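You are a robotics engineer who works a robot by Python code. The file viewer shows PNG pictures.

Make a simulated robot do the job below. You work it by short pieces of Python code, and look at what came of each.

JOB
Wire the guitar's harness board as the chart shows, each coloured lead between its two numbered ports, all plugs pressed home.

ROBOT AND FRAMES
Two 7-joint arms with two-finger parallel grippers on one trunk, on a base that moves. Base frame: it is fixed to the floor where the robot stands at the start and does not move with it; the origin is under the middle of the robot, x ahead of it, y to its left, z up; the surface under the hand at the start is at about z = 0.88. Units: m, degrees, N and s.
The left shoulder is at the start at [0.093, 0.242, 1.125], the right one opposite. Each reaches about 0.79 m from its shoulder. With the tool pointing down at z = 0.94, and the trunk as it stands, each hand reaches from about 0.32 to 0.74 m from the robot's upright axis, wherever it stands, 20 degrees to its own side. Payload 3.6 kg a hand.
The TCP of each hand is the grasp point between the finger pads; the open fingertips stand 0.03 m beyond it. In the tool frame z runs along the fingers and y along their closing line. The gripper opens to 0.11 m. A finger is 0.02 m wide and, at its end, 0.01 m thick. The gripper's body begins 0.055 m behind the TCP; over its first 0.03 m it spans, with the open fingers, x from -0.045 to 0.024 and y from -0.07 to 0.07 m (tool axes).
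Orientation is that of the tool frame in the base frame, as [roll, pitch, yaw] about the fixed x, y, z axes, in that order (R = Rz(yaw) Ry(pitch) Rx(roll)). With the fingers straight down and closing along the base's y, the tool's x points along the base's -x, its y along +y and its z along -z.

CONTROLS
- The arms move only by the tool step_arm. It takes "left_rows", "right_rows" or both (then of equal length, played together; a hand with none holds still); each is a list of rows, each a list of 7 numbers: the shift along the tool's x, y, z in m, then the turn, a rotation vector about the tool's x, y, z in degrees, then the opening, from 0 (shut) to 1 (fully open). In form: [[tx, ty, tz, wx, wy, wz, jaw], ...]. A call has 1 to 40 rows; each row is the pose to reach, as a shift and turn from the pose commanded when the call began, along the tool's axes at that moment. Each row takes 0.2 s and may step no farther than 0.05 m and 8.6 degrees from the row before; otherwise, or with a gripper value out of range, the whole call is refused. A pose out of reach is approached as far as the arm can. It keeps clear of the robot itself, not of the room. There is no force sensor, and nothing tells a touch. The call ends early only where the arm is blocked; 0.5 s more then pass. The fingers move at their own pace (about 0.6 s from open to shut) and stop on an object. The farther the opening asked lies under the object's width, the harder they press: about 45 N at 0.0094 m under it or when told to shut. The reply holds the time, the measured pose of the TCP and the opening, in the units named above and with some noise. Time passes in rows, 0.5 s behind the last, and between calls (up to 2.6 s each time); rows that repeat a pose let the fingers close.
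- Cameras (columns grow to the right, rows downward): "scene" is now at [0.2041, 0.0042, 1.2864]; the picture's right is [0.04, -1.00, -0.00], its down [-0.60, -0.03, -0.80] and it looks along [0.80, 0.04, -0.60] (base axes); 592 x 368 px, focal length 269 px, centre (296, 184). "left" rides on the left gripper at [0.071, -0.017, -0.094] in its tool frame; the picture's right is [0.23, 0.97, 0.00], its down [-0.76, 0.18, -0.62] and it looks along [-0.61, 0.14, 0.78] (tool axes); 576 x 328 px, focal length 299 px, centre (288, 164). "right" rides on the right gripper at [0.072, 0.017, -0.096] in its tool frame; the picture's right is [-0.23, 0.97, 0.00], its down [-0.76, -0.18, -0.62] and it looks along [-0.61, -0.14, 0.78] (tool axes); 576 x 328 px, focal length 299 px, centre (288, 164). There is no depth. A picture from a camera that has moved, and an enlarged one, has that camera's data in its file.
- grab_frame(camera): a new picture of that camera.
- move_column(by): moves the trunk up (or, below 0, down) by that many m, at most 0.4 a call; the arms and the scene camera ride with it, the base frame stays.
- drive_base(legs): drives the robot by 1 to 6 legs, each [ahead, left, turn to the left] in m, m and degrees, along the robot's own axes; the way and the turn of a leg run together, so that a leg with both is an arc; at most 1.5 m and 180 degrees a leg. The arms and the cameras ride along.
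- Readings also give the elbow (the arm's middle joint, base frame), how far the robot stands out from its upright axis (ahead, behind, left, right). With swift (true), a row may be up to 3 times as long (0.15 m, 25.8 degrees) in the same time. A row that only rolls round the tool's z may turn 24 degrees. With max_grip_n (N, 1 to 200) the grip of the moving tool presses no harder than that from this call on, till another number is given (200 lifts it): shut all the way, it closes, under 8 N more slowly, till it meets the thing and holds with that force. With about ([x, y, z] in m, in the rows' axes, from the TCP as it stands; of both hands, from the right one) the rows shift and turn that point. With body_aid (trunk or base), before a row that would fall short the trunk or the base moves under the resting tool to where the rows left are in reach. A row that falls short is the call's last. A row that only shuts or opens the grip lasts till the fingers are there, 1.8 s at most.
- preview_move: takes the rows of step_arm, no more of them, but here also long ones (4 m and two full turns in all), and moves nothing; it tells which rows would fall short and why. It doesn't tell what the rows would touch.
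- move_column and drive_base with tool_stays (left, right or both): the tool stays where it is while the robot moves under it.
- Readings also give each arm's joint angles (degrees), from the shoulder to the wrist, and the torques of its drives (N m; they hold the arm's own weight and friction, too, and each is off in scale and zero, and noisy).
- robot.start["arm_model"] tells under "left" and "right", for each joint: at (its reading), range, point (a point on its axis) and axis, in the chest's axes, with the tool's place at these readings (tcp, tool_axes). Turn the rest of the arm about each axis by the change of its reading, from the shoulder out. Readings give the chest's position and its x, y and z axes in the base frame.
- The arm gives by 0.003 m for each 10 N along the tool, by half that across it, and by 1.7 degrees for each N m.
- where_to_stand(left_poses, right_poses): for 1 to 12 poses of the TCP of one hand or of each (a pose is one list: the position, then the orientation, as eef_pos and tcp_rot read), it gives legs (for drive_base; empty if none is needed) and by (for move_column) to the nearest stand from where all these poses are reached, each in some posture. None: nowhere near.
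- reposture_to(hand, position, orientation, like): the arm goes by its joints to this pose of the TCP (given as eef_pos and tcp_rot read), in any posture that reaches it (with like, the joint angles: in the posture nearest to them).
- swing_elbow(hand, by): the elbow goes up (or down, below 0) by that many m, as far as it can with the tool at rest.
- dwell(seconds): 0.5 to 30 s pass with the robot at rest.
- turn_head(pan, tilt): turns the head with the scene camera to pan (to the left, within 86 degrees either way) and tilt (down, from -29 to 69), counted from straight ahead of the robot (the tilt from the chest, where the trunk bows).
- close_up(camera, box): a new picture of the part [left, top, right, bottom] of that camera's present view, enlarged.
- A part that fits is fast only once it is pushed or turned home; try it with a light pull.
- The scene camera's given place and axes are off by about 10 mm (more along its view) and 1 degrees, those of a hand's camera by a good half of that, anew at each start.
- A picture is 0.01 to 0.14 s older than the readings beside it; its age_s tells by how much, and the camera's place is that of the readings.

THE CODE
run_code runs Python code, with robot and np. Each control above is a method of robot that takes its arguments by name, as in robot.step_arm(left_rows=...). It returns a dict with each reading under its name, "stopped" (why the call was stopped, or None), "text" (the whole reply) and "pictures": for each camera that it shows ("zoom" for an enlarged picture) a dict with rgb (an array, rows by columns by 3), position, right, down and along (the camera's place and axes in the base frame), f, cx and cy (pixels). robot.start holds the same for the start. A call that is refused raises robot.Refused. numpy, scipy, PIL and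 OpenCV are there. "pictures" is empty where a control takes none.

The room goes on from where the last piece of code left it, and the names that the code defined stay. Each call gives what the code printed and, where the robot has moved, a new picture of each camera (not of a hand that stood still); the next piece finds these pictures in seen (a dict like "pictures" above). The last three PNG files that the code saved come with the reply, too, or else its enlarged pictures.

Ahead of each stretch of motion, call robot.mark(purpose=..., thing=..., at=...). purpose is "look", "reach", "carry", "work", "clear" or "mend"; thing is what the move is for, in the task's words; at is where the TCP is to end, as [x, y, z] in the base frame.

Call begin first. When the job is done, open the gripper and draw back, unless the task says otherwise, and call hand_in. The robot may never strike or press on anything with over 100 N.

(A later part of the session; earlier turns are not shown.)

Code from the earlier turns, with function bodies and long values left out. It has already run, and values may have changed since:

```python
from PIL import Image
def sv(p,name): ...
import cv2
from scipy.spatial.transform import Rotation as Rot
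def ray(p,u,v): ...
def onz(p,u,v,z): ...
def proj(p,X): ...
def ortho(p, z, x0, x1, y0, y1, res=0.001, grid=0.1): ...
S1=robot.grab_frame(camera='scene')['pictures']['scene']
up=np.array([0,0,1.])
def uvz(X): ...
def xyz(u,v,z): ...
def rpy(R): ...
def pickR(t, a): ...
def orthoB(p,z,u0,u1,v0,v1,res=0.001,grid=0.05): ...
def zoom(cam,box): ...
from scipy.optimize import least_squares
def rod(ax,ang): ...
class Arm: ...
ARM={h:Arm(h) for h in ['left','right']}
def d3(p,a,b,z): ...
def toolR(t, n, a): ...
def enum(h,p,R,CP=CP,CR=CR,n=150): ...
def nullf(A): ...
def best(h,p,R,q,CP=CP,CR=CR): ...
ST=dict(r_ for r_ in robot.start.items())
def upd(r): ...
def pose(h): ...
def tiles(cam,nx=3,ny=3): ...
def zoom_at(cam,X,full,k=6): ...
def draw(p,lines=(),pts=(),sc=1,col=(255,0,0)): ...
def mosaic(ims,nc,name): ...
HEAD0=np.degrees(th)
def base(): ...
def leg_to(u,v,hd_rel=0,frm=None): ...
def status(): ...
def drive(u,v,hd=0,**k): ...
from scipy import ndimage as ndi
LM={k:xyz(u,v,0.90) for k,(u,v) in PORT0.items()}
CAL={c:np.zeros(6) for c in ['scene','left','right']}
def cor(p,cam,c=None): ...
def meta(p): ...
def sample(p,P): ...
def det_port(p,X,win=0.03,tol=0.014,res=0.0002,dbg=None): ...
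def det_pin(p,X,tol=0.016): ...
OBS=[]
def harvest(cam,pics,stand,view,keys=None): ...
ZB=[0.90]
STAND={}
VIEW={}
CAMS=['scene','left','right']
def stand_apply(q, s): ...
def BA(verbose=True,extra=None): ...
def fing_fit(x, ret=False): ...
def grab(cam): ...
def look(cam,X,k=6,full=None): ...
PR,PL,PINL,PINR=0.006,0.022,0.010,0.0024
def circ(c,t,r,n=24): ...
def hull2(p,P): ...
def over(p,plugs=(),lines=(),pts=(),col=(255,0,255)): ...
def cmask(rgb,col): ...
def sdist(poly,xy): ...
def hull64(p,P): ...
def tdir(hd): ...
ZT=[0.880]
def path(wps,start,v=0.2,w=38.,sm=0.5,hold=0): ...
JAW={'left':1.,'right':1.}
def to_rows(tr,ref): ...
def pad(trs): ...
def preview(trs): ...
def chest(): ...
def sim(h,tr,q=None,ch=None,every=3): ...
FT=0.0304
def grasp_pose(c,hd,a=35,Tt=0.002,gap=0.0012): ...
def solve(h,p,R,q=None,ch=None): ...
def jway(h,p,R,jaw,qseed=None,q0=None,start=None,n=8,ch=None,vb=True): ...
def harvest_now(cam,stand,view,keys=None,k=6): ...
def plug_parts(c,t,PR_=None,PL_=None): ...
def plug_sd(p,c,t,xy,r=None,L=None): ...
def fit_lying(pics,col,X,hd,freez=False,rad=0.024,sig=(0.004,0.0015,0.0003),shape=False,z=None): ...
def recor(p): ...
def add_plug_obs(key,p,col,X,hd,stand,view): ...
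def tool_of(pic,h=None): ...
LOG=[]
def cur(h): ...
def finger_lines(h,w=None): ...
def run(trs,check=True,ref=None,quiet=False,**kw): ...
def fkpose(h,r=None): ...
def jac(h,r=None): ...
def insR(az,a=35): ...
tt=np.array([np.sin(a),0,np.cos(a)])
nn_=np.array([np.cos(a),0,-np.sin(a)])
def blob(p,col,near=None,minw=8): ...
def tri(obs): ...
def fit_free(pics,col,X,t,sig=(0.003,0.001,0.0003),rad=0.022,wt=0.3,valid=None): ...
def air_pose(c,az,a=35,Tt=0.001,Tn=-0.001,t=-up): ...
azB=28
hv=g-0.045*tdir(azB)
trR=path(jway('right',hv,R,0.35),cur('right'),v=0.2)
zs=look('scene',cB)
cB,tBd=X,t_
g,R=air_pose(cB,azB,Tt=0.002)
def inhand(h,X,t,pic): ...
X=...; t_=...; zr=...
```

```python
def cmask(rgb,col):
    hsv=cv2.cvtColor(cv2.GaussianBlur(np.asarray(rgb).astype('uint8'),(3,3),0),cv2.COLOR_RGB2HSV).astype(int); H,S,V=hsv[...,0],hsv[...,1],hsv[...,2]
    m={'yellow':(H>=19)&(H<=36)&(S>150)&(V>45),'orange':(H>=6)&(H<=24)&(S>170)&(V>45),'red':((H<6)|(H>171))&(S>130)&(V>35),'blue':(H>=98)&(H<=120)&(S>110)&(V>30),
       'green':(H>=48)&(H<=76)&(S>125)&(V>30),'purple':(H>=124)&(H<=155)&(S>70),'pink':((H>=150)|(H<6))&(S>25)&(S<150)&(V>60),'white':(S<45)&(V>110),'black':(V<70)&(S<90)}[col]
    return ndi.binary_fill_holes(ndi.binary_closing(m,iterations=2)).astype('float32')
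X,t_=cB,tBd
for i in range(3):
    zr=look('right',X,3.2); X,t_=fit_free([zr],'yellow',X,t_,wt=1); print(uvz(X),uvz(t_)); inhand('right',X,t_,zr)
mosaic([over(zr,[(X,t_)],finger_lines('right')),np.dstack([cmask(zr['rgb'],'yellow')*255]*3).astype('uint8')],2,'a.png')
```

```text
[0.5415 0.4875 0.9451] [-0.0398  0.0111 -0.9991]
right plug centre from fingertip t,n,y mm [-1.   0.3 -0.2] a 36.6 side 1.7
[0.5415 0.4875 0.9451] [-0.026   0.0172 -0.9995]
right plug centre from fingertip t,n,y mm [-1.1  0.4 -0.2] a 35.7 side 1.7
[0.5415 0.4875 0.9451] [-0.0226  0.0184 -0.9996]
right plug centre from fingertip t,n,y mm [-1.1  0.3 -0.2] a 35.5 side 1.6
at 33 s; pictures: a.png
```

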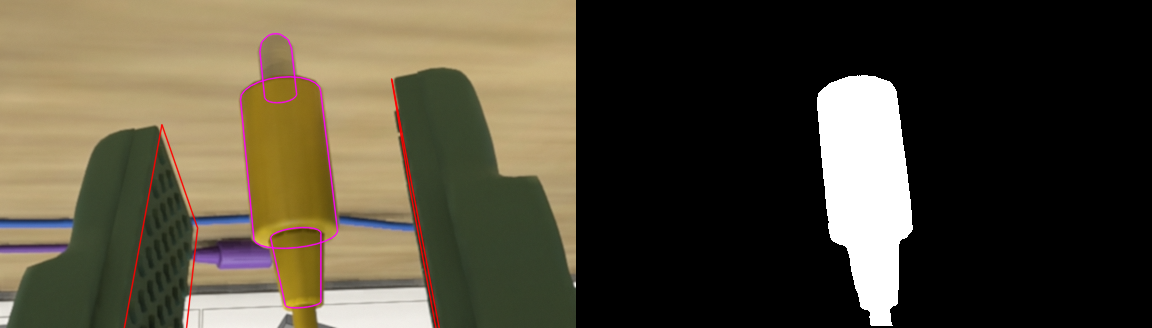

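```python
HELD={}
HELD['right']=(inhand('right',X,t_,zr)[0]*[1,0,1],tt.copy()); PRE=zr
st=cur('right'); run({'right':[(st[0],st[1],0.0)]},check=False)
def held_world(h,pose_=None):
    p,R=(pose_ or cur(h))[:2]; return p+R@HELD[h][0],R@HELD[h][1]
c,t=held_world('right'); zr=look('right',c,3.2)
Image.fromarray(over(zr,[(c,t)])).save('a.png')
fl=grab('left'); p,R=tool_of(fl)
for px in [(92,200),(500,262),(42,270)]:
    o,d=ray(fl,*px); o=R.T@(o-p); d=R.T@d; print(px,o+d*(-0.055-o[2])/d[2])
def chest_at(u,v,hd=0,dz=0):
    b,h0=base(); cp,cr=chest(); Rz=Rot.from_euler('z',HEAD0+hd-h0,degrees=True).as_matrix()
    return Rz@(cp-b)+xyz(u,v,dz),Rz@cr
for u0,v0 in [(0.05,1.08),(0.10,1.08),(0.08,1.12)]:
    for h,k,az in [('left',2,-10),('left',1,-10),('left',6,-10),('left',7,-10),('right',3,10),('right',8,10),('right',16,10),('right',18,10),('left',17,-10),('left',14,-10)]:
        R=insR(az); q,e,m=solve(h,LM[k]+0.01*up-FT*R[:,2],R,ch=chest_at(u0,v0)); cp,cr=chest_at(u0,v0)
        print(u0,v0,h,k,q.round(0),round(m),round(e,4),uvz(cr@ARM[h].fk(q,True)[2][3]+cp).round(2))
```

```text
right plug centre from fingertip t,n,y mm [-1.1  0.3 -0.2] a 35.5 side 1.6
right err mm [-0.3 -0.3  0.1] (reading [-0.1 -0.9  1.5] ) deg [-0.01  0.03  0.01] rows 1 w 0.0108
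(92, 200) [ 0.0234 -0.0535 -0.055 ]
(500, 262) [ 0.0243  0.0504 -0.055 ]
(42, 270) [-0.0096 -0.0716 -0.055 ]
0.05 1.08 left 2 [ 90.  41. -82. 110.  78. -90.  89.] 34 0.0 [0.4  1.5  1.07]
0.05 1.08 left 1 [ 90.  47. -82. 112.  78. -86.  83.] 32 0.0 [0.38 1.53 1.08]
0.05 1.08 left 6 [ 103.   55. -100.  139.   75.  -90.  107.] 5 0.0 [0.35 1.56 1.12]
0.05 1.08 left 7 [ 104.   47. -101.  137.   77.  -94.  115.] 7 0.0 [0.38 1.53 1.13]
0.05 1.08 right 3 [ 112.   -4. -109.   80. -134.   76. -117.] 19 0.0 [0.45 0.89 1.17]
0.05 1.08 right 8 [ 120.   -5. -111.  106. -139.   84.  -95.] 18 0.0 [0.44 0.89 1.21]
0.05 1.08 right 16 [ 113.   40. -112.   99. -132.   62. -136.] 32 0.0 [0.4  0.66 1.16]
0.05 1.08 right 18 [ 126.   26. -122.  144. -155.   88.  -87.] 0 0.0134 [0.42 0.73 1.23]
0.05 1.08 left 17 [ 107.    2. -101.  123.   93. -111.  150.] 21 0.0 [0.46 1.3  1.15]
0.05 1.08 left 14 [ 97.  -8. -90.  62.  79. -85.  90.] 15 0.0 [0.45 1.25 1.1 ]
0.1 1.08 left 2 [ 96.  45. -91. 122.  78. -91.  99.] 22 0.0 [0.44 1.52 1.1 ]
0.1 1.08 left 1 [ 96.  51. -90. 123.  77. -87.  93.] 21 0.0 [0.41 1.55 1.1 ]
0.1 1.08 left 6 [ 105.   57. -104.  144.   75.  -96.  117.] 0 0.0437 [0.39 1.57 1.13]
0.1 1.08 left 7 [ 107.   46. -106.  144.   78. -100.  127.] 0 0.0274 [0.43 1.53 1.14]
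0.1 1.08 right 3 [ 115.   -3. -111.   92. -136.   79. -108.] 20 0.0 [0.5  0.88 1.19]
0.1 1.08 right 8 [ 122.   -8. -110.  113. -141.   89.  -88.] 15 0.0 [0.49 0.91 1.22]
0.1 1.08 right 16 [ 114.   45. -113.  112. -139.   67. -129.] 25 0.0 [0.43 0.64 1.17]
0.1 1.08 right 18 [ 131.   19. -124.  144. -156.   91.  -74.] 0 0.0771 [0.47 0.76 1.26]
0.1 1.08 left 17 [ 118.   -6. -106.  128.   96. -105.  162.] 10 0.0 [0.49 1.26 1.2 ]
0.1 1.08 left 14 [ 97.  -4. -90.  77.  79. -94. 103.] 19 0.0 [0.5  1.27 1.1 ]
0.08 1.12 left 2 [ 93.  36. -87. 115.  78. -95. 100.] 29 0.0 [0.44 1.52 1.09]
0.08 1.12 left 1 [ 93.  43. -87. 117.  78. -91.  95.] 27 0.0 [0.42 1.55 1.09]
0.08 1.12 left 6 [ 107.   46. -105.  143.   77.  -97.  123.] 1 0.0 [0.41 1.57 1.14]
0.08 1.12 left 7 [ 108.   37. -105.  140.   80. -100.  130.] 4 0.0 [0.44 1.53 1.15]
0.08 1.12 right 3 [ 116.    3. -113.   95. -136.   75. -109.] 26 0.0 [0.48 0.89 1.19]
0.08 1.12 right 8 [ 124.   -1. -114.  118. -141.   85.  -88.] 22 0.0 [0.47 0.91 1.23]
0.08 1.12 right 16 [ 113.   49. -112.  107. -134.   63. -137.] 30 0.0 [0.4  0.66 1.16]
0.08 1.12 right 18 [ 130.   35. -127.  144. -160.   89.  -87.] 0 0.0893 [0.42 0.72 1.23]
0.08 1.12 left 17 [ 111.   -8. -102.  118.   96. -110.  156.] 15 0.0 [0.48 1.29 1.17]
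0.08 1.12 left 14 [ 98. -14. -92.  61.  80. -87.  96.] 9 0.0 [0.47 1.26 1.1 ]
at 35 s; pictures: scene, right, a.png
```

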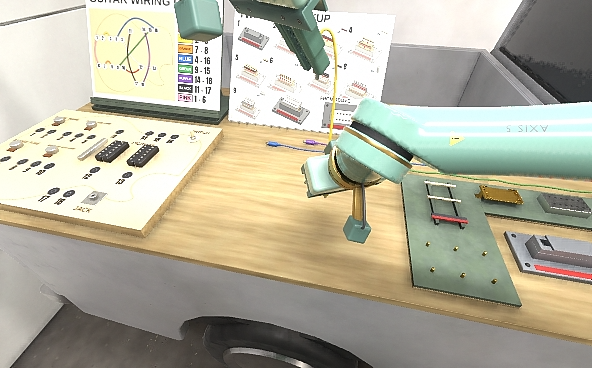

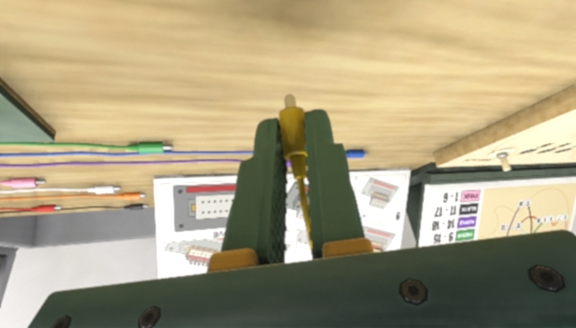

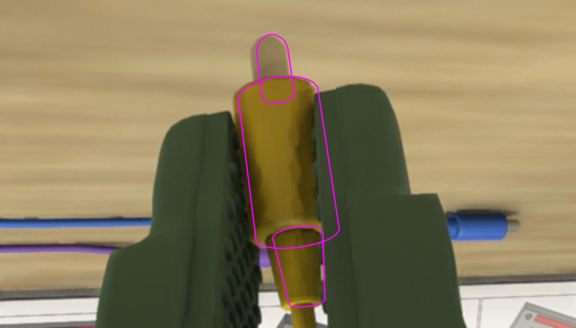

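```python
q=cor(S1,'scene'); print('wall',uvz(onz(q,172,238,0)),uvz(onz(q,272,217,0)))
HELD['left']=(np.array([0,0,FT])-0.0035*tt-0.0018*nn_,tt.copy())
def ins_pose(h,X,az):
    """tool pose that puts the held plug's front face at X, pin straight down"""
    c,t=HELD[h]; a=np.degrees(np.arctan2(t[0],t[2])); R=insR(az,a)
    return X+PL/2*up-R@c,R
def here(P,stand):
    """a pose wanted at a later stand, as it must be at the present one"""
    b,h0=base(); Rz=Rot.from_euler('z',h0-HEAD0-stand[2],degrees=True).as_matrix()
    return Rz@(P[0]-xyz(stand[0],stand[1],0))+b,Rz@P[1]
SB=(0.06,1.02,10)
PLw=ins_pose('left',LM[2]+0.08*up,-5); PRw=ins_pose('right',xyz(0.64,1.06,0.98),55)
for h,P in [('left',PLw),('right',PRw),('left',ins_pose('left',LM[2],-5)),('right',ins_pose('right',LM[3],15))]:
    ch=chest_at(*SB); q,e,m=solve(h,*P,ch=ch); print(h,q.round(0),round(m),round(e,4),uvz(ch[1]@ARM[h].fk(q,True)[2][3]+ch[0]).round(2))
a_,b_=here(PLw,SB),here(PRw,SB)
sl=cur('left'); trs={'left':[sl]*2+path([(*a_,0.)],sl,v=0.15),'right':path([(*b_,0.)],cur('right'),v=0.12)}
robot.mark(purpose='carry',thing='yellow lead',at=list(ins_pose('left',LM[2],-5)[0]))
if run(trs):
    status()
    drive(*SB); upd(robot.turn_head(pan=2,tilt=42)); status()
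```

```text
wall [-0.1978  1.6461  0.    ] [0.4919 1.6389 0.    ]
left [ 99.  33. -79. 104.  90. -95.  85.] 40 0.0 [0.36 1.47 1.12]
right [ 128.   34. -115.  106. -101.   50. -164.] 8 0.0 [0.47 0.69 1.23]
left [ 89.  33. -80. 104.  77. -89.  83.] 40 0.0 [0.35 1.47 1.07]
right [ 114.    2. -112.   85. -134.   76. -113.] 25 0.0 [0.5  0.87 1.18]
left err mm [ 0.4 -1.3  1.1] (reading [ 0.  -0.9  2.5] ) deg [ 0.07 -0.16  0.17] rows 11 w 0.0101
right err mm [-1.3 -0.8  1.9] (reading [-1.7 -0.2  1.9] ) deg [-0.01 -0.22  0.04] rows 11 w 0.0108
t 37.8 base uv [-0.0218  0.4459] hd 0.1 out [0.625, 0.271, 0.454, 0.472] chest [0.0543 0.4459 1.1283] pitch 11.9
  left [0.5776 0.548  1.0124] z [ 0.56 -0.15 -0.82] w 0.0101 q [112.2, 33.9, -95.3, 104.3, 91.5, -82.0, 84.6] elbow [0.34 0.84 1.17]
  right [0.5426 0.3733 1.0167] z [ 0.41  0.41 -0.82] w 0.0108 q [115.8, 37.1, -98.9, 106.9, -113.5, 64.2, -168.1] elbow [0.33 0.04 1.18]
t 42.3 base uv [0.0615 1.0197] hd 9.8 out [0.625, 0.285, 0.454, 0.472] chest [0.1377 1.0318 1.1293] pitch 11.9
  left [0.6359 1.2212 1.012 ] z [ 0.57 -0.05 -0.82] w 0.0101 q [112.2, 33.9, -95.3, 104.3, 91.6, -82.1, 84.6] elbow [0.36 1.47 1.17]
  right [0.6316 1.0434 1.0181] z [ 0.34  0.47 -0.82] w 0.0108 q [115.8, 37.2, -98.9, 106.9, -113.5, 64.2, -168.1] elbow [0.48 0.68 1.19]
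at 42 s; pictures: scene, right, left
```

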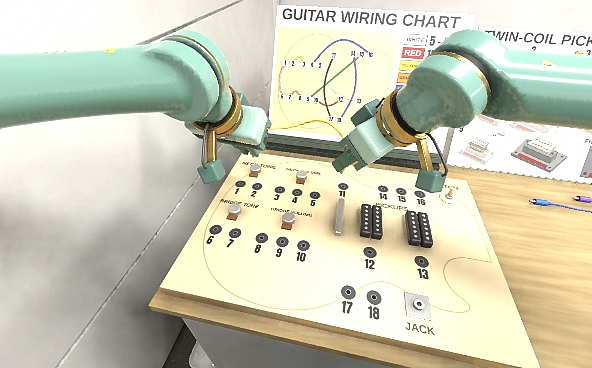

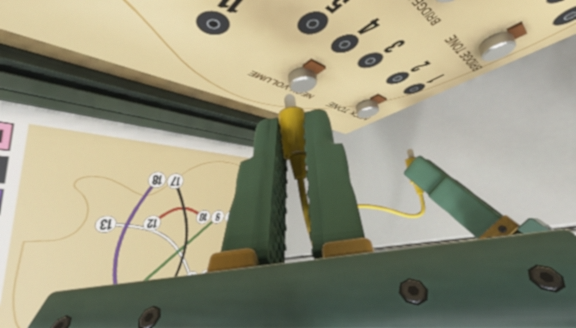

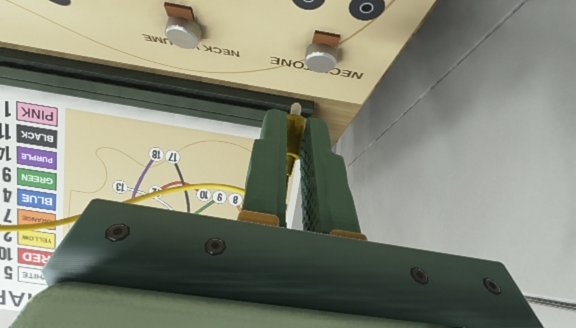

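```python
import inspect
VS=[0.0007,0.0015]
def BA(verbose=True,extra=fing_fit):
    keys=sorted({o['k'] for o in OBS},key=str); stands=sorted({o['stand'] for o in OBS}); views=sorted({o['view'] for o in OBS})
    ki={k:19+3*i for i,k in enumerate(keys)}; n0=19+3*len(keys); si={s:n0+3*i for i,s in enumerate(stands)}; n1=n0+3*len(stands); vi={v:n1+6*i for i,v in enumerate(views)}
    x0=np.r_[np.concatenate([CAL[c] for c in CAMS]),ZB[0],np.concatenate([LM[k] for k in keys]),np.zeros(3*len(stands)+6*len(views))]
    Rr=Rot.from_matrix(np.array([np.stack([o['p']['right'],o['p']['down'],o['p']['along']],1) for o in OBS])).as_matrix()
    Pp=np.array([o['p']['position'] for o in OBS]); nn=np.array([(o['px']-[o['p']['cx'],o['p']['cy']])/o['p']['f'] for o in OBS])
    sig=np.array([np.hypot(0.3/o['p']['f'],0.0002 if isinstance(o['k'],int) else 0.0008) for o in OBS])
    ci=np.array([6*CAMS.index(o['cam']) for o in OBS]); kk=np.array([ki[o['k']] for o in OBS]); ss=np.array([si[o['stand']] for o in OBS]); vv=np.array([vi[o['view']] for o in OBS]); a3=np.arange(3)
    pk=[ki[k]+2 for k in keys if isinstance(k,int)]
    def res(x):
        ct=x[ci[:,None]+a3]+x[vv[:,None]+a3]; cr=x[ci[:,None]+3+a3]+x[vv[:,None]+3+a3]; s=x[ss[:,None]+a3]
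        pos=Pp+np.einsum('nij,nj->ni',Rr,ct)+s*[1,1,0]; R=Rot.from_rotvec(s*[0,0,1]).as_matrix()@Rr@Rot.from_rotvec(cr).as_matrix()
        Y=np.einsum('nji,nj->ni',R,x[kk[:,None]+a3]-pos); e=(Y[:,:2]/Y[:,2:]-nn)/sig[:,None]
        e=e/np.sqrt(np.sqrt(1+(e**2).sum(1,keepdims=True)/9))
        pr=[x[:3]/0.010,x[3:6]/0.017,x[6:9]/0.007,x[9:12]/0.010,x[12:15]/0.007,x[15:18]/0.010,(x[pk]-x[18])/0.00005,(x[19:n0]-x0[19:n0])/0.05,
            x[n0:n1]/np.tile([0.0003,0.0003,0.0005],len(stands)),x[n1:]/np.tile([VS[0]]*3+[VS[1]]*3,len(views))]
        if extra: pr.append(extra(x))
        return np.r_[e.ravel(),np.concatenate(pr)]
    s=least_squares(res,x0,x_scale=0.001,method='trf',max_nfev=15); x=s.x
    for i,c in enumerate(CAMS): CAL[c]=x[6*i:6*i+6].copy()
    ZB[0]=x[18]
    for k in keys: LM[k]=x[ki[k]:ki[k]+3].copy()
    for k in LM:
        if isinstance(k,int): LM[k][2]=ZB[0]
    for k in stands: STAND[k]=x[si[k]:si[k]+3]
    for k in views: VIEW[k]=x[vi[k]:vi[k]+6]
    sd=np.sqrt(np.diag(np.linalg.inv(s.jac.T@s.jac))); e=s.fun[:2*len(OBS)].reshape(-1,2)
    if verbose:
        print('n',len(OBS),'rms',np.sqrt((e**2).mean()).round(2),'ZB',x[18].round(4),'+-',sd[18].round(4))
        for i,c in enumerate(CAMS): print(c,(CAL[c][:3]*1e3).round(1),np.degrees(CAL[c][3:]).round(2),'sd',(sd[6*i:6*i+3]*1e3).round(1),np.degrees(sd[6*i+3:6*i+6]).round(2))
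        print('bad',[(o['view'],o['k'],r_.round(1)) for o,r_ in zip(OBS,e) if np.linalg.norm(r_)>3])
    return s
PK=list(range(1,19))
for cam,v in [('scene','s5'),('left','l5'),('right','r5')]: print(cam,harvest_now(cam,2,v,PK))
s=BA(); print('finger',fing_fit(s.x,True)); print(uvz(LM['yL']),uvz(LM['yR']))
for k in PK: print(k,uvz(LM[k]))
for k,v in VIEW.items(): print(k,np.r_[v[:3]*1e3,np.degrees(v[3:])].round(2))
c,t=held_world('left'); zr=look('right',c,5); zp=look('scene',LM[3],6); zq=look('right',LM[5],6); zl=look('left',c,3.5)
mosaic([over(zr,[(c,t)],finger_lines('left')),over(zl,[(c,t)],finger_lines('left')),over(zp,pts=[LM[k] for k in PK]),over(zq,pts=[LM[k] for k in PK])],2,'a.png')
```

```text
scene [1, 2, 3, 4, 5, 6, 7, 8, 9, 10, 11, 14, 12, 13, 15, 16, 17, 18]
left []
right [1, 2, 3, 4, 5, 11]
n 97 rms 0.14 ZB 0.9 +- 0.001
scene [ 1.1 -1.9  6.3] [ 0.07  0.03 -0.57] sd [0.9 0.9 0.9] [0.07 0.07 0.07]
left [ -2.4  -2.2 -14.4] [ 0.03  0.19 -0.35] sd [0.4 0.6 1.1] [0.1  0.09 0.08]
right [-2.4 -6.8  3.7] [-0.34 -0.55 -0.33] sd [0.5 0.8 1.1] [0.17 0.13 0.12]
bad []
finger [0.0296 0.0095 0.0549]
[0.4689 0.6706 0.8806] [0.5037 0.3726 0.8826]
1 [0.6496 1.2537 0.9   ]
2 [0.6496 1.2175 0.9   ]
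3 [0.6499 1.1696 0.9   ]
4 [0.65   1.1337 0.9   ]
5 [0.6502 1.0977 0.9   ]
6 [0.5275 1.2532 0.9   ]
7 [0.5277 1.2171 0.9   ]
8 [0.5279 1.1692 0.9   ]
9 [0.528  1.1332 0.9   ]
10 [0.5281 1.0972 0.9   ]
11 [0.6885 1.0447 0.9   ]
12 [0.5386 0.9891 0.9   ]
13 [0.5389 0.9091 0.9   ]
14 [0.6989 0.9647 0.9   ]
15 [0.6991 0.9287 0.9   ]
16 [0.6992 0.8928 0.9   ]
17 [0.4634 1.0188 0.9   ]
18 [0.4636 0.9829 0.9   ]
l1 [ 0.09 -0.18 -0.11  0.01  0.01  0.03]
l2 [-0.41  0.18  0.38 -0.02 -0.03 -0.02]
r2 [ 0.26 -0.   -0.16 -0.    0.03 -0.02]
s0 [-0.03  0.02 -0.01 -0.01 -0.01  0.  ]
s1 [ 0.25  0.1  -0.19 -0.01  0.01 -0.01]
s2 [-0.29  0.04 -0.12 -0.01 -0.    0.01]
l3 [ 0.04  0.18 -0.16  0.01  0.02 -0.02]
l4 [-0.38 -0.09 -0.01  0.   -0.02 -0.  ]
r5 [ 0.38  0.01  0.05 -0.01 -0.02  0.02]
s5 [ 0.05 -0.16  0.34  0.02 -0.01 -0.  ]
at 42 s; pictures: a.png
```

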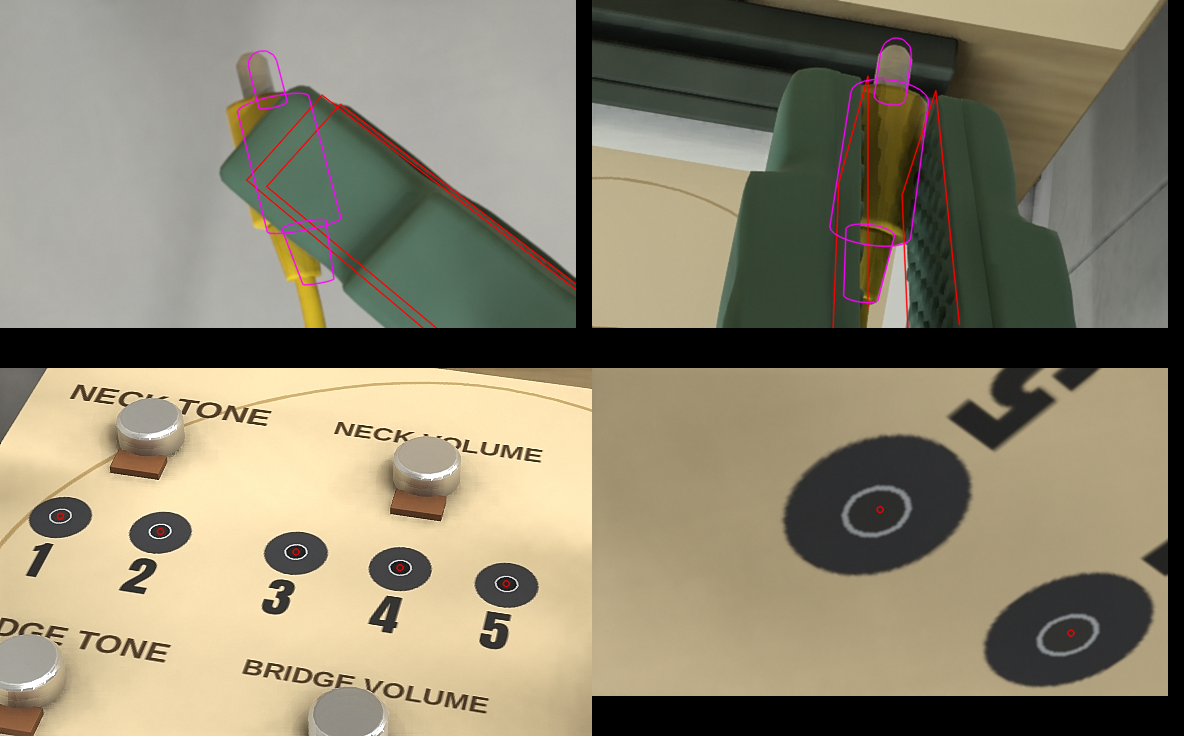

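```python
ZT[0]=0.8775
HELD['left']=(np.array([0,0,FT])-0.004*tt-0.003*nn_-[0,0.0003,0],tt.copy())
def see_ports(cam,keys=None,kmax=6):
    full=grab(cam); H,W=full['rgb'].shape[:2]; out=[]
    for key in (keys or PK):
        c=proj(full,LM[key]); D=(LM[key]-full['position'])@full['along']
        if D<0.05 or not(10<c[0]<W-10 and 5<c[1]<H-5): continue
        z=look(cam,LM[key],float(np.clip(D/0.04,2,kmax)),full); rr=[]; d=det_port(z,LM[key],win=0.022,tol=0.009,dbg=rr)
        if d is not None: out.append((key,z,d,rr[0]))
    return out
RP=0.0105
def board_shift(obs,vb=True):
    """where the board is, as this camera sees it now, against LM: shift and small turn about the camera"""
    o=obs[0][1]['position']
    def res(x):
        Rm=Rot.from_rotvec(x[3:]).as_matrix(); r=[]
        for k,z,d,rr in obs:
            X=o+Rm@(LM[k]+x[:3]-o); D=(X-o)@z['along']; r+=list((proj(z,X)-d)*D/z['f']/0.00012)
            D0=(onz(z,*d,ZB[0])-o)@z['along']; r.append((rr*D/D0-RP)/0.00012)
        return np.r_[r,x[:3]/0.0015,x[3:]/0.002]
    s=least_squares(res,np.zeros(6),x_scale=0.001); x=s.x; Rm=Rot.from_rotvec(x[3:]).as_matrix()
    if vb: print('ports',[(k,round(rr*1e3,2)) for k,_,_,rr in obs],'shift',(uvz(x[:3])*1e3).round(2),np.degrees(x[3:]).round(2),'rms',np.sqrt((s.fun**2).mean()).round(2))
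    return lambda X:o+Rm@(X+x[:3]-o)
robot.mark(purpose='carry',thing='yellow lead, plug into port 2',at=list(ins_pose('left',LM[2],-5)[0]))
P=ins_pose('left',LM[2]+0.018*up,-5)
run({'left':path([(*P,0.)],cur('left'),v=0.1)})
ob=see_ports('left'); f=board_shift(ob); c,t=held_world('left'); print('port - pin',(uvz(f(LM[2])-(c+t*0.021))*1e3).round(2))
ob2=see_ports('right'); f2=board_shift(ob2)
zl=look('left',c+t*0.018,3.5); zr=look('right',c+t*0.018,6)
vert=lambda X:[np.array([X,X+0.03*up])]
mosaic([over(zl,[(c,t)],vert(f(LM[2]))),over(zr,[(c,t)],vert(f2(LM[2])))],2,'a.png')
```

```text
left err mm [0.1 0.4 1.3] (reading [ 0.4 -0.4  1.4] ) deg [ 0.11 -0.28  0.43] rows 6 w 0.0101
ports [(1, np.float64(10.97)), (2, np.float64(10.81)), (3, np.float64(10.79)), (4, np.float64(10.66)), (5, np.float64(10.65)), (11, np.float64(10.61))] shift [0.02 0.08 1.12] [ 0.08 -0.03 -0.1 ] rms 0.8
port - pin [-0.22 -0.35 -8.23]
ports [(3, np.float64(10.63)), (4, np.float64(10.52)), (5, np.float64(10.52)), (11, np.float64(10.52))] shift [ 0.12 -0.45  0.1 ] [-0.02 -0.    0.01] rms 0.28
at 44 s; pictures: scene, left, a.png
```

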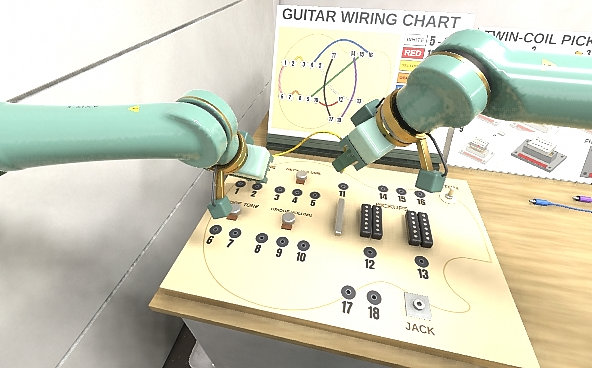

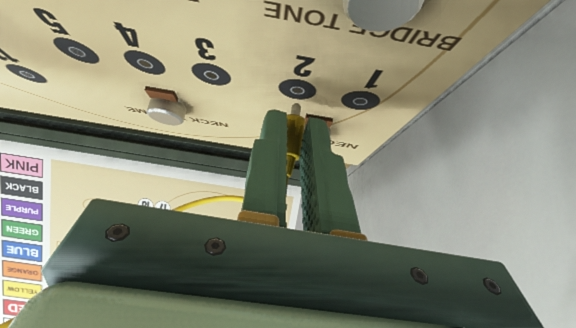

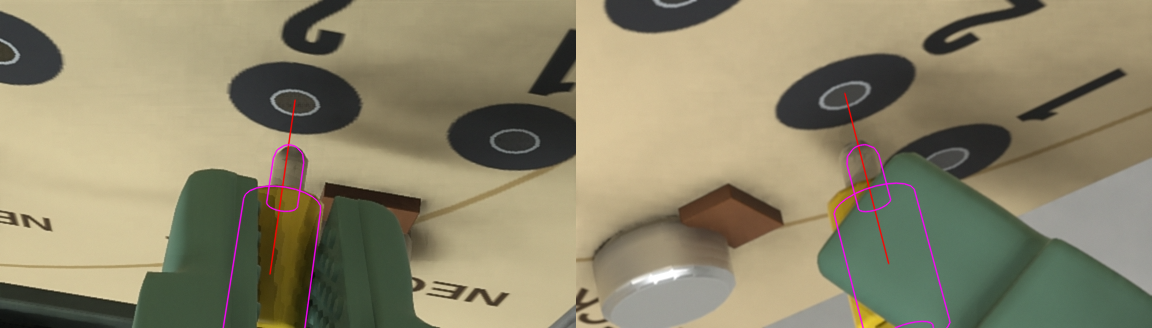

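```python
def rel(h,steps,**kw):
    """steps: list of (shift in bench axes from the commanded pose, jaw)"""
    R=cur(h)[1]; rows=[[float(a) for a in np.r_[R.T@xyz(*d),0,0,0,JAW[h] if j is None else j]] for d,j in steps]
    r=upd(robot.step_arm(**{h+'_rows':rows},**kw)); LOG.append(r); JAW[h]=rows[-1][6]
    if r['stopped']: print('STOPPED',r['stopped'])
    return r
def force(h,r0,r1=None):
    """force that the hand puts on things, from the change of the drive torques"""
    r1=r1 or LOG[-1]; J=jac(h,r1); d=np.array(r1[h+'_joint torques'])-np.array(r0[h+'_joint torques']); w=np.array([1,1,1.5,1.5,4,4,4])
    return uvz(np.linalg.lstsq(J.T*w[:,None],d*w,rcond=None)[0]).round(1)
r0=LOG[-1]; p0=cur('left')[0]
robot.mark(purpose='work',thing='yellow lead, plug into port 2',at=list(ins_pose('left',LM[2],-5)[0]))
du,dv=-0.0005,-0.0004
rel('left',[((du,dv,-z),None) for z in (0.002,0.005,0.008,0.011,0.0135)])
print('moved',(uvz(cur('left')[0]-p0)*1e3).round(1),'force',force('left',r0))
c,t=held_world('left'); zl=look('left',c+t*0.012,3.5); zr=look('right',c+t*0.012,6)
mosaic([over(zl,[(c,t)]),over(zr,[(c,t)])],2,'a.png')
```

```text
moved [ -0.3  -0.8 -13. ] force [-0.   0.3 -4.6]
at 45 s; pictures: scene, left, a.png
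```

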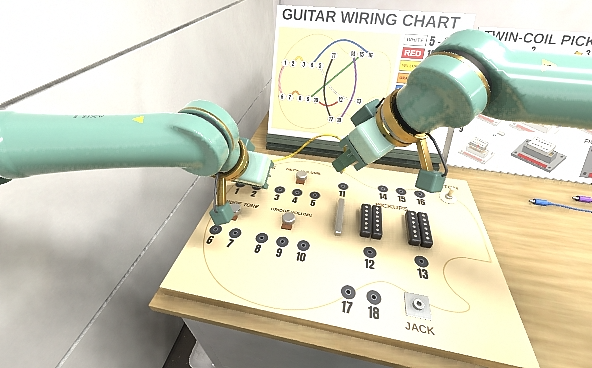

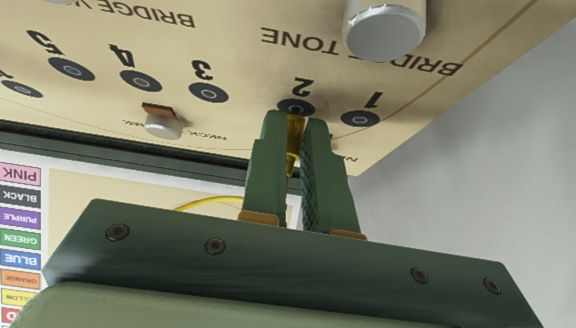

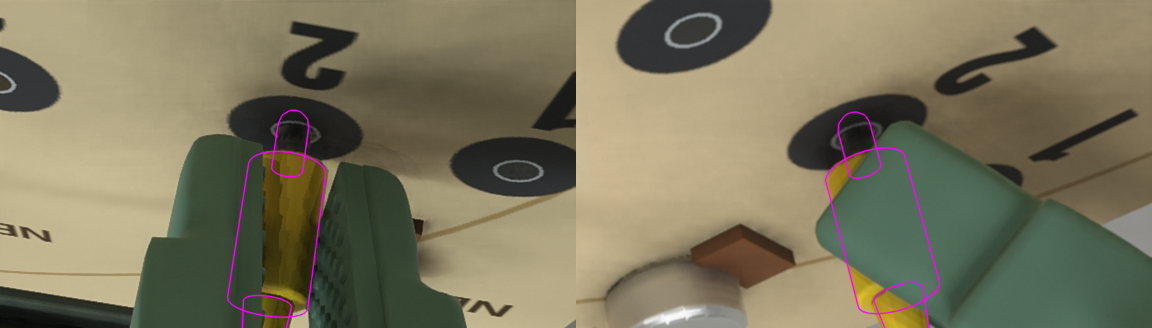

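```python
rel('left',[((0,0,-z),None) for z in (0.0025,0.005,0.0075,0.0095)])
print('moved',(uvz(cur('left')[0]-p0)*1e3).round(1),'force',force('left',r0),ST['left_width'])
c,t=held_world('left'); zl=look('left',c+t*0.008,4); zr=look('right',c+t*0.005,6)
mosaic([over(zl,[(c,t)]),over(zr,[(c,t)]),zl['rgb'],zr['rgb']],2,'a.png')
```

```text
moved [ -0.5  -1.8 -18.9] force [ -2.4  -0.3 -13. ] 0.0101
at 46 s; pictures: scene, left, a.png
```

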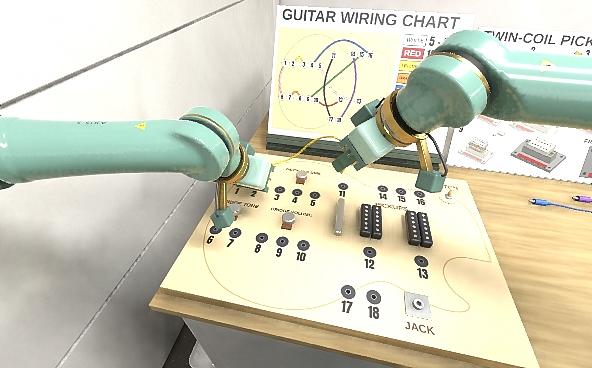

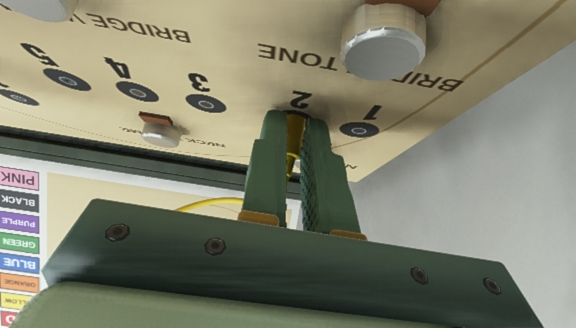

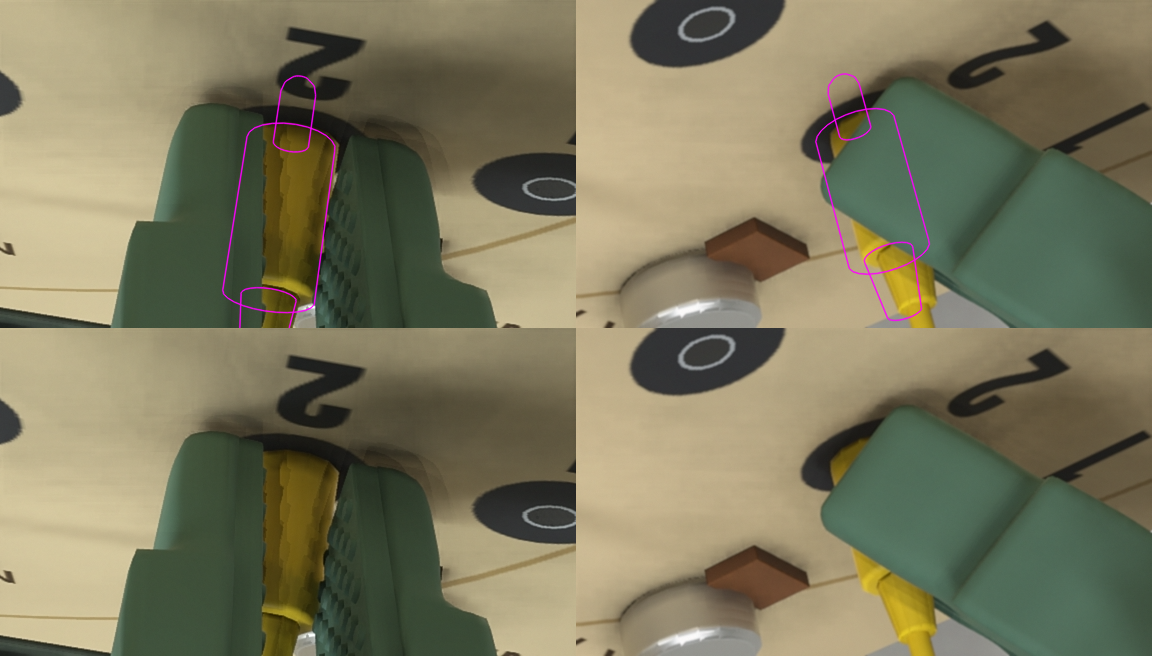

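```python
def board_shift(obs,vb=True):
    o=obs[0][1]['position']
    def res(x):
        Rm=Rot.from_rotvec(x[3:]).as_matrix(); r=[]
        for k,z,d,rr in obs:
            X=o+Rm@(LM[k]+x[:3]-o); D=(X-o)@z['along']; r+=list((proj(z,X)-d)*D/z['f']/0.0001)
            D0=(onz(z,*d,ZB[0])-o)@z['along']; r.append((rr*D/D0-RP)/0.0003)
        return np.r_[r,x[:3]/0.0015,x[3:]/0.002]
    s=least_squares(res,np.zeros(6),x_scale=0.001); x=s.x; Rm=Rot.from_rotvec(x[3:]).as_matrix()
    if vb: print('ports',[k for k,_,_,rr in obs],'shift',(uvz(x[:3])*1e3).round(2),np.degrees(x[3:]).round(2),'rms',np.sqrt((s.fun**2).mean()).round(2))
    return lambda X:o+Rm@(X+x[:3]-o)
def face(h,k,vb=True,keys=None):
    """the held plug's front face from port k, in mm (bench axes), by the hand's own camera"""
    ob=see_ports(h,keys)
    if not ob: print('no ports seen'); c,t=held_world(h); return uvz(c+t*PL/2-LM[k])*1e3
    f=board_shift(ob,vb); c,t=held_world(h,tool_of(ob[0][1])); return uvz(c+t*PL/2-f(LM[k]))*1e3
print(face('left',2))
```

```text
ports [3, 4, 5] shift [ 0.89 -1.01 -0.06] [ 0.03 -0.02 -0.01] rms 0.29
[-0.8261 -0.4327  0.7981]
at 46 s; pictures: 416_zoom.png, 417_zoom.png, 418_zoom.png
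```

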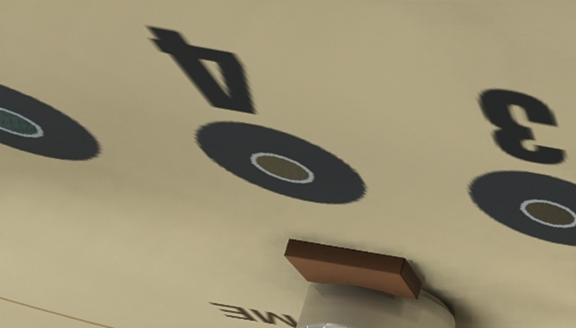

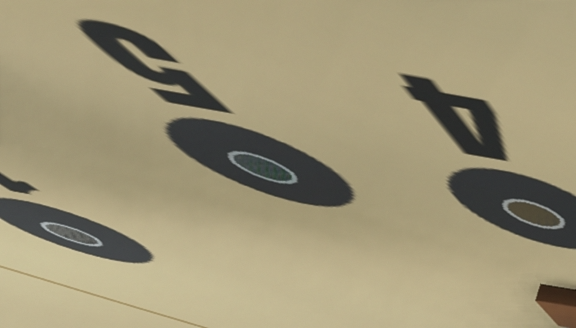

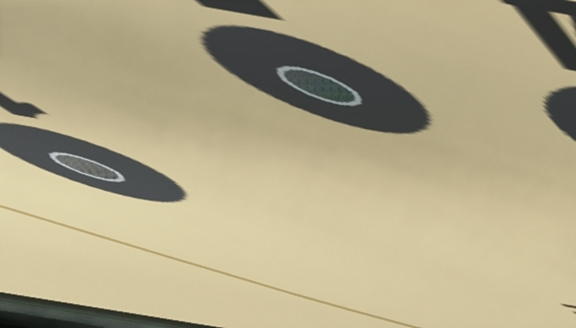

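```python
rel('left',[((0,0,z),None) for z in (0.003,0.006,0.0074)])
print('force',force('left',r0)); print(face('left',2))
c,t=held_world('left'); zl=look('left',c+t*0.008,4); zr=look('right',c+t*0.005,6)
mosaic([over(zl,[(c,t)]),zr['rgb']],2,'a.png')
```

```text
force [-3.2  0.8  0.7]
ports [3, 4, 5] shift [ 1.01  0.14 -0.8 ] [ 0.02 -0.    0.01] rms 0.26
[-0.5627 -0.4832  0.6647]
at 47 s; pictures: scene, a.png
```

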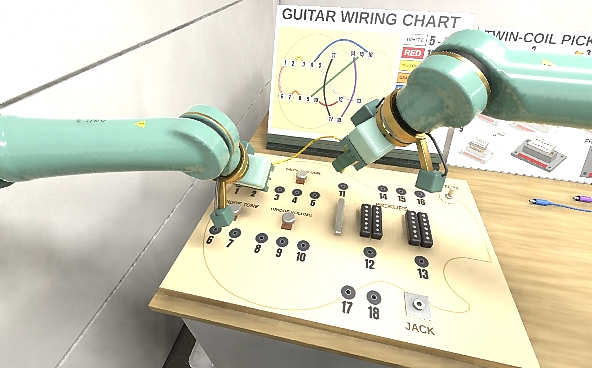

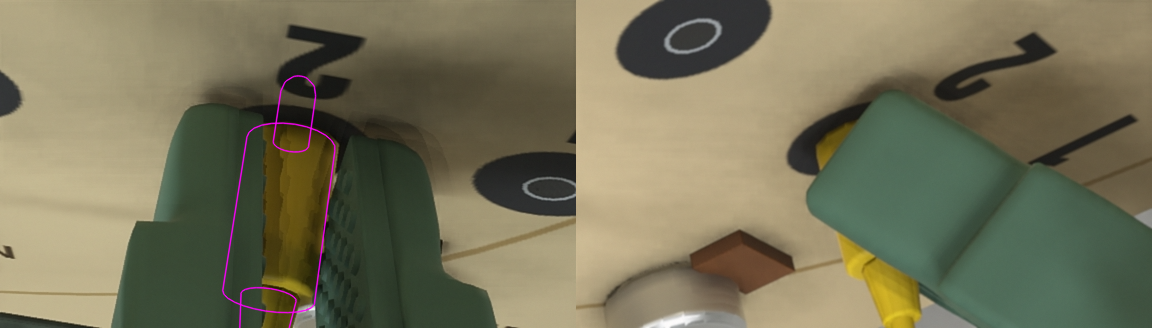

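```python
rel('left',[((0,0,0.0015),None)])
print('force',force('left',r0)); print(face('left',2))
c,t=held_world('left'); zl=look('left',c+t*0.008,4); zr=look('right',c+t*0.005,6)
mosaic([over(zl,[(c,t)]),zr['rgb']],2,'a.png')
```

```text
force [-2.5  0.9  5.8]
ports [3, 4, 5] shift [ 0.4  -1.04  0.34] [ 0.02 -0.02 -0.02] rms 0.26
[-0.6819 -0.4362  0.7659]
at 47 s; pictures: scene, a.png
```

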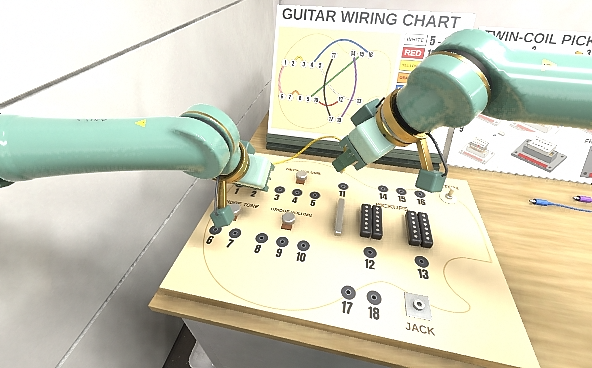

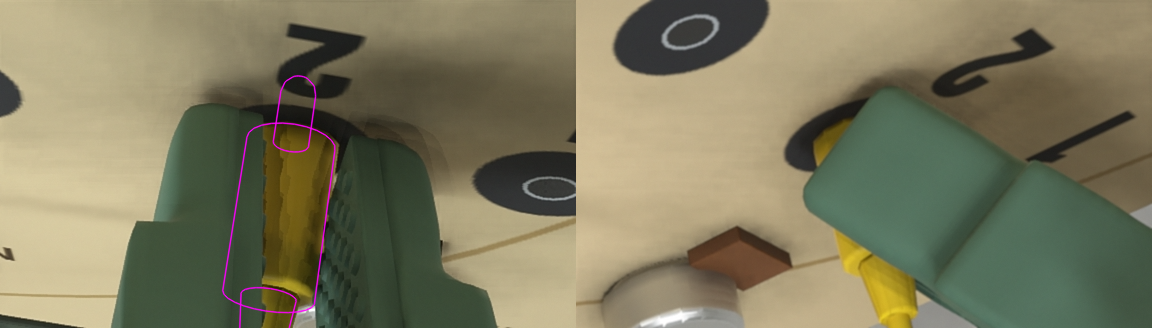

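```python
def elbow_est(h,P,ch=None,q=None):
    ch=ch or chest(); q,e,m=solve(h,*P[:2],q=q,ch=ch); return q.round(0),round(m),round(e,4),uvz(ch[1]@ARM[h].fk(q,True)[2][3]+ch[0]).round(2)
def release_rows(h,relax=0.0028,jaw=0.2):
    rel(h,[((0,0,-relax),0.0),((0,0,-relax),jaw)])
park=(xyz(0.56,1.265,1.12),insR(-15)); print(elbow_est('left',park))
robot.mark(purpose='clear',thing='yellow lead, plug in port 2',at=list(park[0]))
release_rows('left')
sl=cur('left'); trL=path([(sl[0]-0.05*sl[1][:,2],sl[1],0.2,0.12),(*park,0.3)],sl,v=0.2)
run({'left':trL}); status()
sv(look('scene',LM[2]+0.02*up,3),'a.png')
```

```text
(array([ 113.,   48.,  -75.,  115.,  114., -100.,   75.]), 29, np.float64(0.0), array([0.3 , 1.52, 1.18]))
left err mm [ 0.1 -0.3 -1.1] (reading [ 0.1 -0.6  0.1] ) deg [-0.21 -0.13  0.05] rows 9 w 0.0333
t 50.3 base uv [0.0615 1.0197] hd 9.8 out [0.594, 0.285, 0.519, 0.472] chest [0.1371 1.0327 1.1294] pitch 11.8
  left [0.5601 1.2644 1.1201] z [ 0.56 -0.15 -0.82] w 0.0333 q [124.4, 48.6, -88.3, 115.4, 113.3, -89.1, 71.7] elbow [0.29 1.52 1.21]
  right [0.6307 1.0428 1.0173] z [ 0.34  0.47 -0.82] w 0.0108 q [115.7, 37.1, -99.0, 106.9, -113.5, 64.1, -168.1] elbow [0.48 0.68 1.19]
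at 50 s; pictures: scene, left, a.png
```

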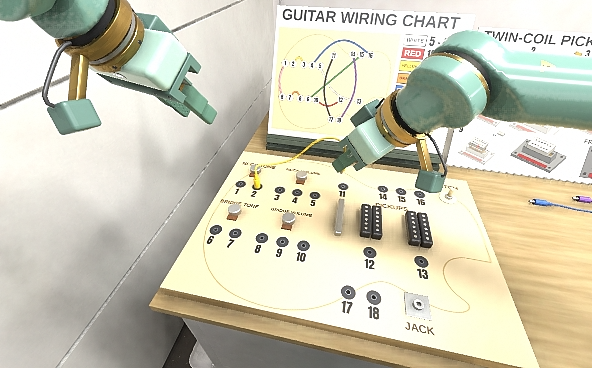

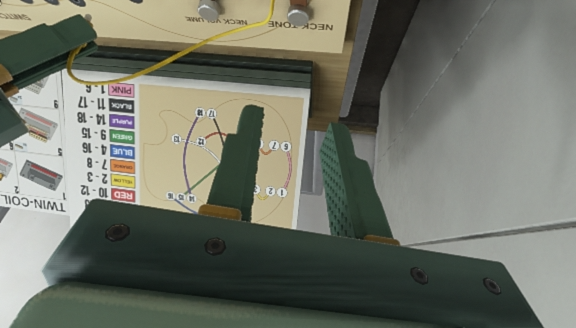

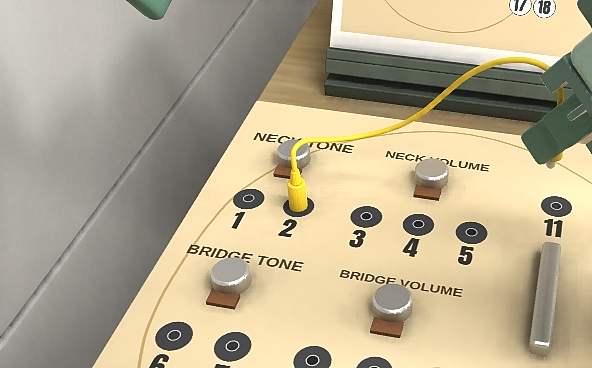

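```python
def pin_refine(h,k=6):
    """sideways place of the held pin, from its outline against the background in the hand's own picture"""
    c,t=held_world(h); z=look(h,c+t*0.014,k); p,R=tool_of(z); c,t=held_world(h,(p,R))
    ys=np.arange(-0.005,0.005,0.00005); ss=np.arange(0.0135,0.0175,0.0002); vdir=c+t*0.015-z['position']; vdir/=np.linalg.norm(vdir); side=np.cross(t,vdir); side/=np.linalg.norm(side); side*=np.sign(side@R[:,1])
    im,ok=sample(z,c+ss[:,None,None]*t+ys[None,:,None]*side); pr=ndi.gaussian_filter1d(im.astype(float).mean(0),2,axis=0); gmag=np.linalg.norm(np.gradient(pr,axis=0),axis=1)
    bestv=max(((gmag[i]*gmag[i+w])**0.5,i,w) for w in range(90,104) for i in range(len(ys)-w))
    return (ys[bestv[1]]+ys[bestv[1]+bestv[2]])/2,bestv[2]*0.05,z
zp=recor(PRE); X,t_=fit_free([zp],'yellow',cB,tBd,wt=1); HELD['right']=(inhand('right',X,t_,zp)[0]*[1,0,1]-[0,0.00045,0],tt.copy())
az=15; P1=ins_pose('right',xyz(0.715,1.16,0.955),25); P=ins_pose('right',LM[3]+0.018*up,az)
robot.mark(purpose='carry',thing='yellow lead, plug into port 3',at=list(ins_pose('right',LM[3],az)[0]))
run({'right':path([(*P1,0.),(*P,0.,0.1)],cur('right'),v=0.15)})
dy,w,z=pin_refine('right'); print('pin dy',dy*1e3,'width',w); print(face('right',3))
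c,t=held_world('right'); zl=look('right',c+t*0.018,3.5); zs=look('scene',LM[2]+0.01*up,6); zo=look('left',c+t*0.018,6)
mosaic([over(zl,[(c,t)],vert(LM[3])),over(z,[(c,t)]),over(zs,[(LM[2]+0.011*up,-up)]),zo['rgb']],2,'a.png')
```

```text
right plug centre from fingertip t,n,y mm [-1.8  1.  -0. ] a 36.4 side 1.7
right err mm [-1.3  0.3 -1.2] (reading [-1.9 -0.3 -0.7] ) deg [-0.01  0.07  0.27] rows 11 w 0.0108
pin dy -0.025000000000030206 width 5.15
ports [1, 4, 5, 11] shift [ 0.02  0.53 -0.74] [ 0.06 -0.02 -0.16] rms 0.48
[-1.4677  0.0135 17.4391]
at 53 s; pictures: scene, right, a.png
```

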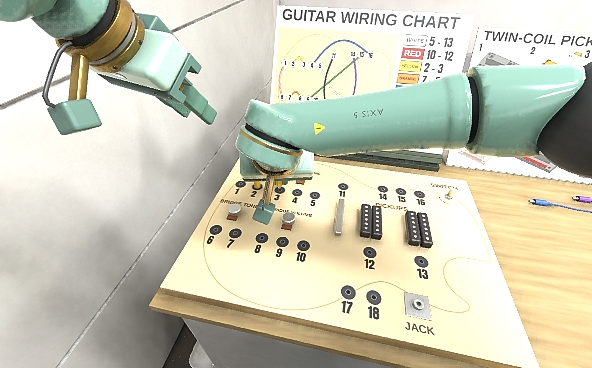

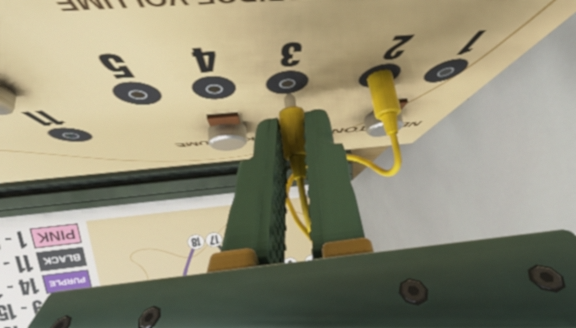

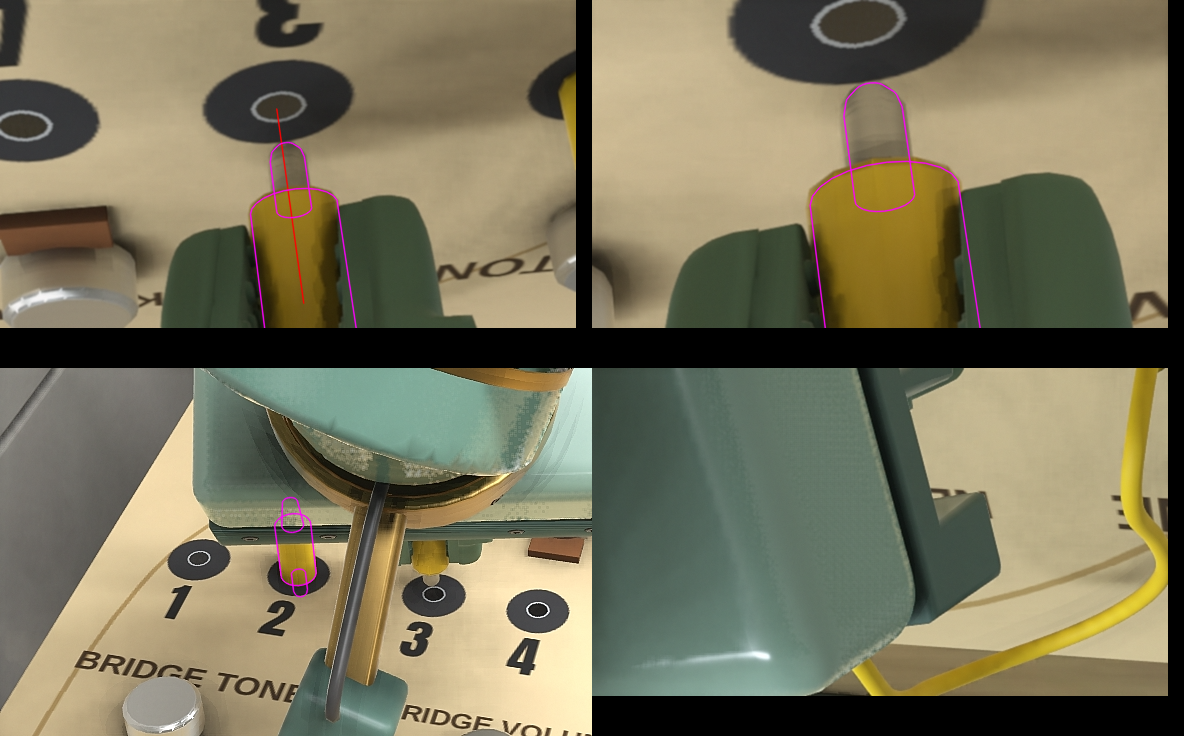

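```python
off=face('right',3); fs=board_shift(see_ports('scene',[1,4,5,6,7,10,11,12]))
cs=fs(LM[3])+xyz(*(off/1e3))-t*PL/2
zs=look('scene',cs+t*0.016,6); fr=board_shift(see_ports('right')); z2_=look('right',LM[2]+0.012*up,4)
def crop(im,p,X,w=150,hh=100,sc=3):
    c=proj(p,X).astype(int); x0=int(np.clip(c[0]-w//2,0,im.shape[1]-w)); y0=int(np.clip(c[1]-hh//2,0,im.shape[0]-hh))
    return cv2.resize(np.asarray(im)[y0:y0+hh,x0:x0+w].astype('uint8'),None,fx=sc,fy=sc,interpolation=cv2.INTER_CUBIC)
def subpic(p,X,w=150,hh=100,sc=3):
    c=proj(p,X).astype(int); H,W=p['rgb'].shape[:2]; x0=int(np.clip(c[0]-w//2,0,W-w)); y0=int(np.clip(c[1]-hh//2,0,H-hh)); q=dict(p)
    q['rgb']=cv2.resize(np.asarray(p['rgb'])[y0:y0+hh,x0:x0+w].astype('uint8'),None,fx=sc,fy=sc,interpolation=cv2.INTER_CUBIC); q['f']=p['f']*sc; q['cx']=(p['cx']-x0)*sc; q['cy']=(p['cy']-y0)*sc; return q
sp=subpic(zs,cs+t*0.016,140,82,4)
mosaic([over(sp,[(cs,t)]),sp['rgb'],over(z2_,[(fr(LM[2])+0.011*up,-up)]),z2_['rgb']],2,'a.png')
```

```text
ports [1, 4, 5, 11] shift [ 0.02  0.53 -0.73] [ 0.06 -0.02 -0.16] rms 0.48
ports [4, 5, 6, 7, 10, 11, 12] shift [-0.45 -0.09 -0.04] [-0.01  0.01 -0.01] rms 0.2
ports [1, 4, 5, 11] shift [ 0.02  0.53 -0.73] [ 0.06 -0.02 -0.16] rms 0.48
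at 53 s; pictures: a.png
```

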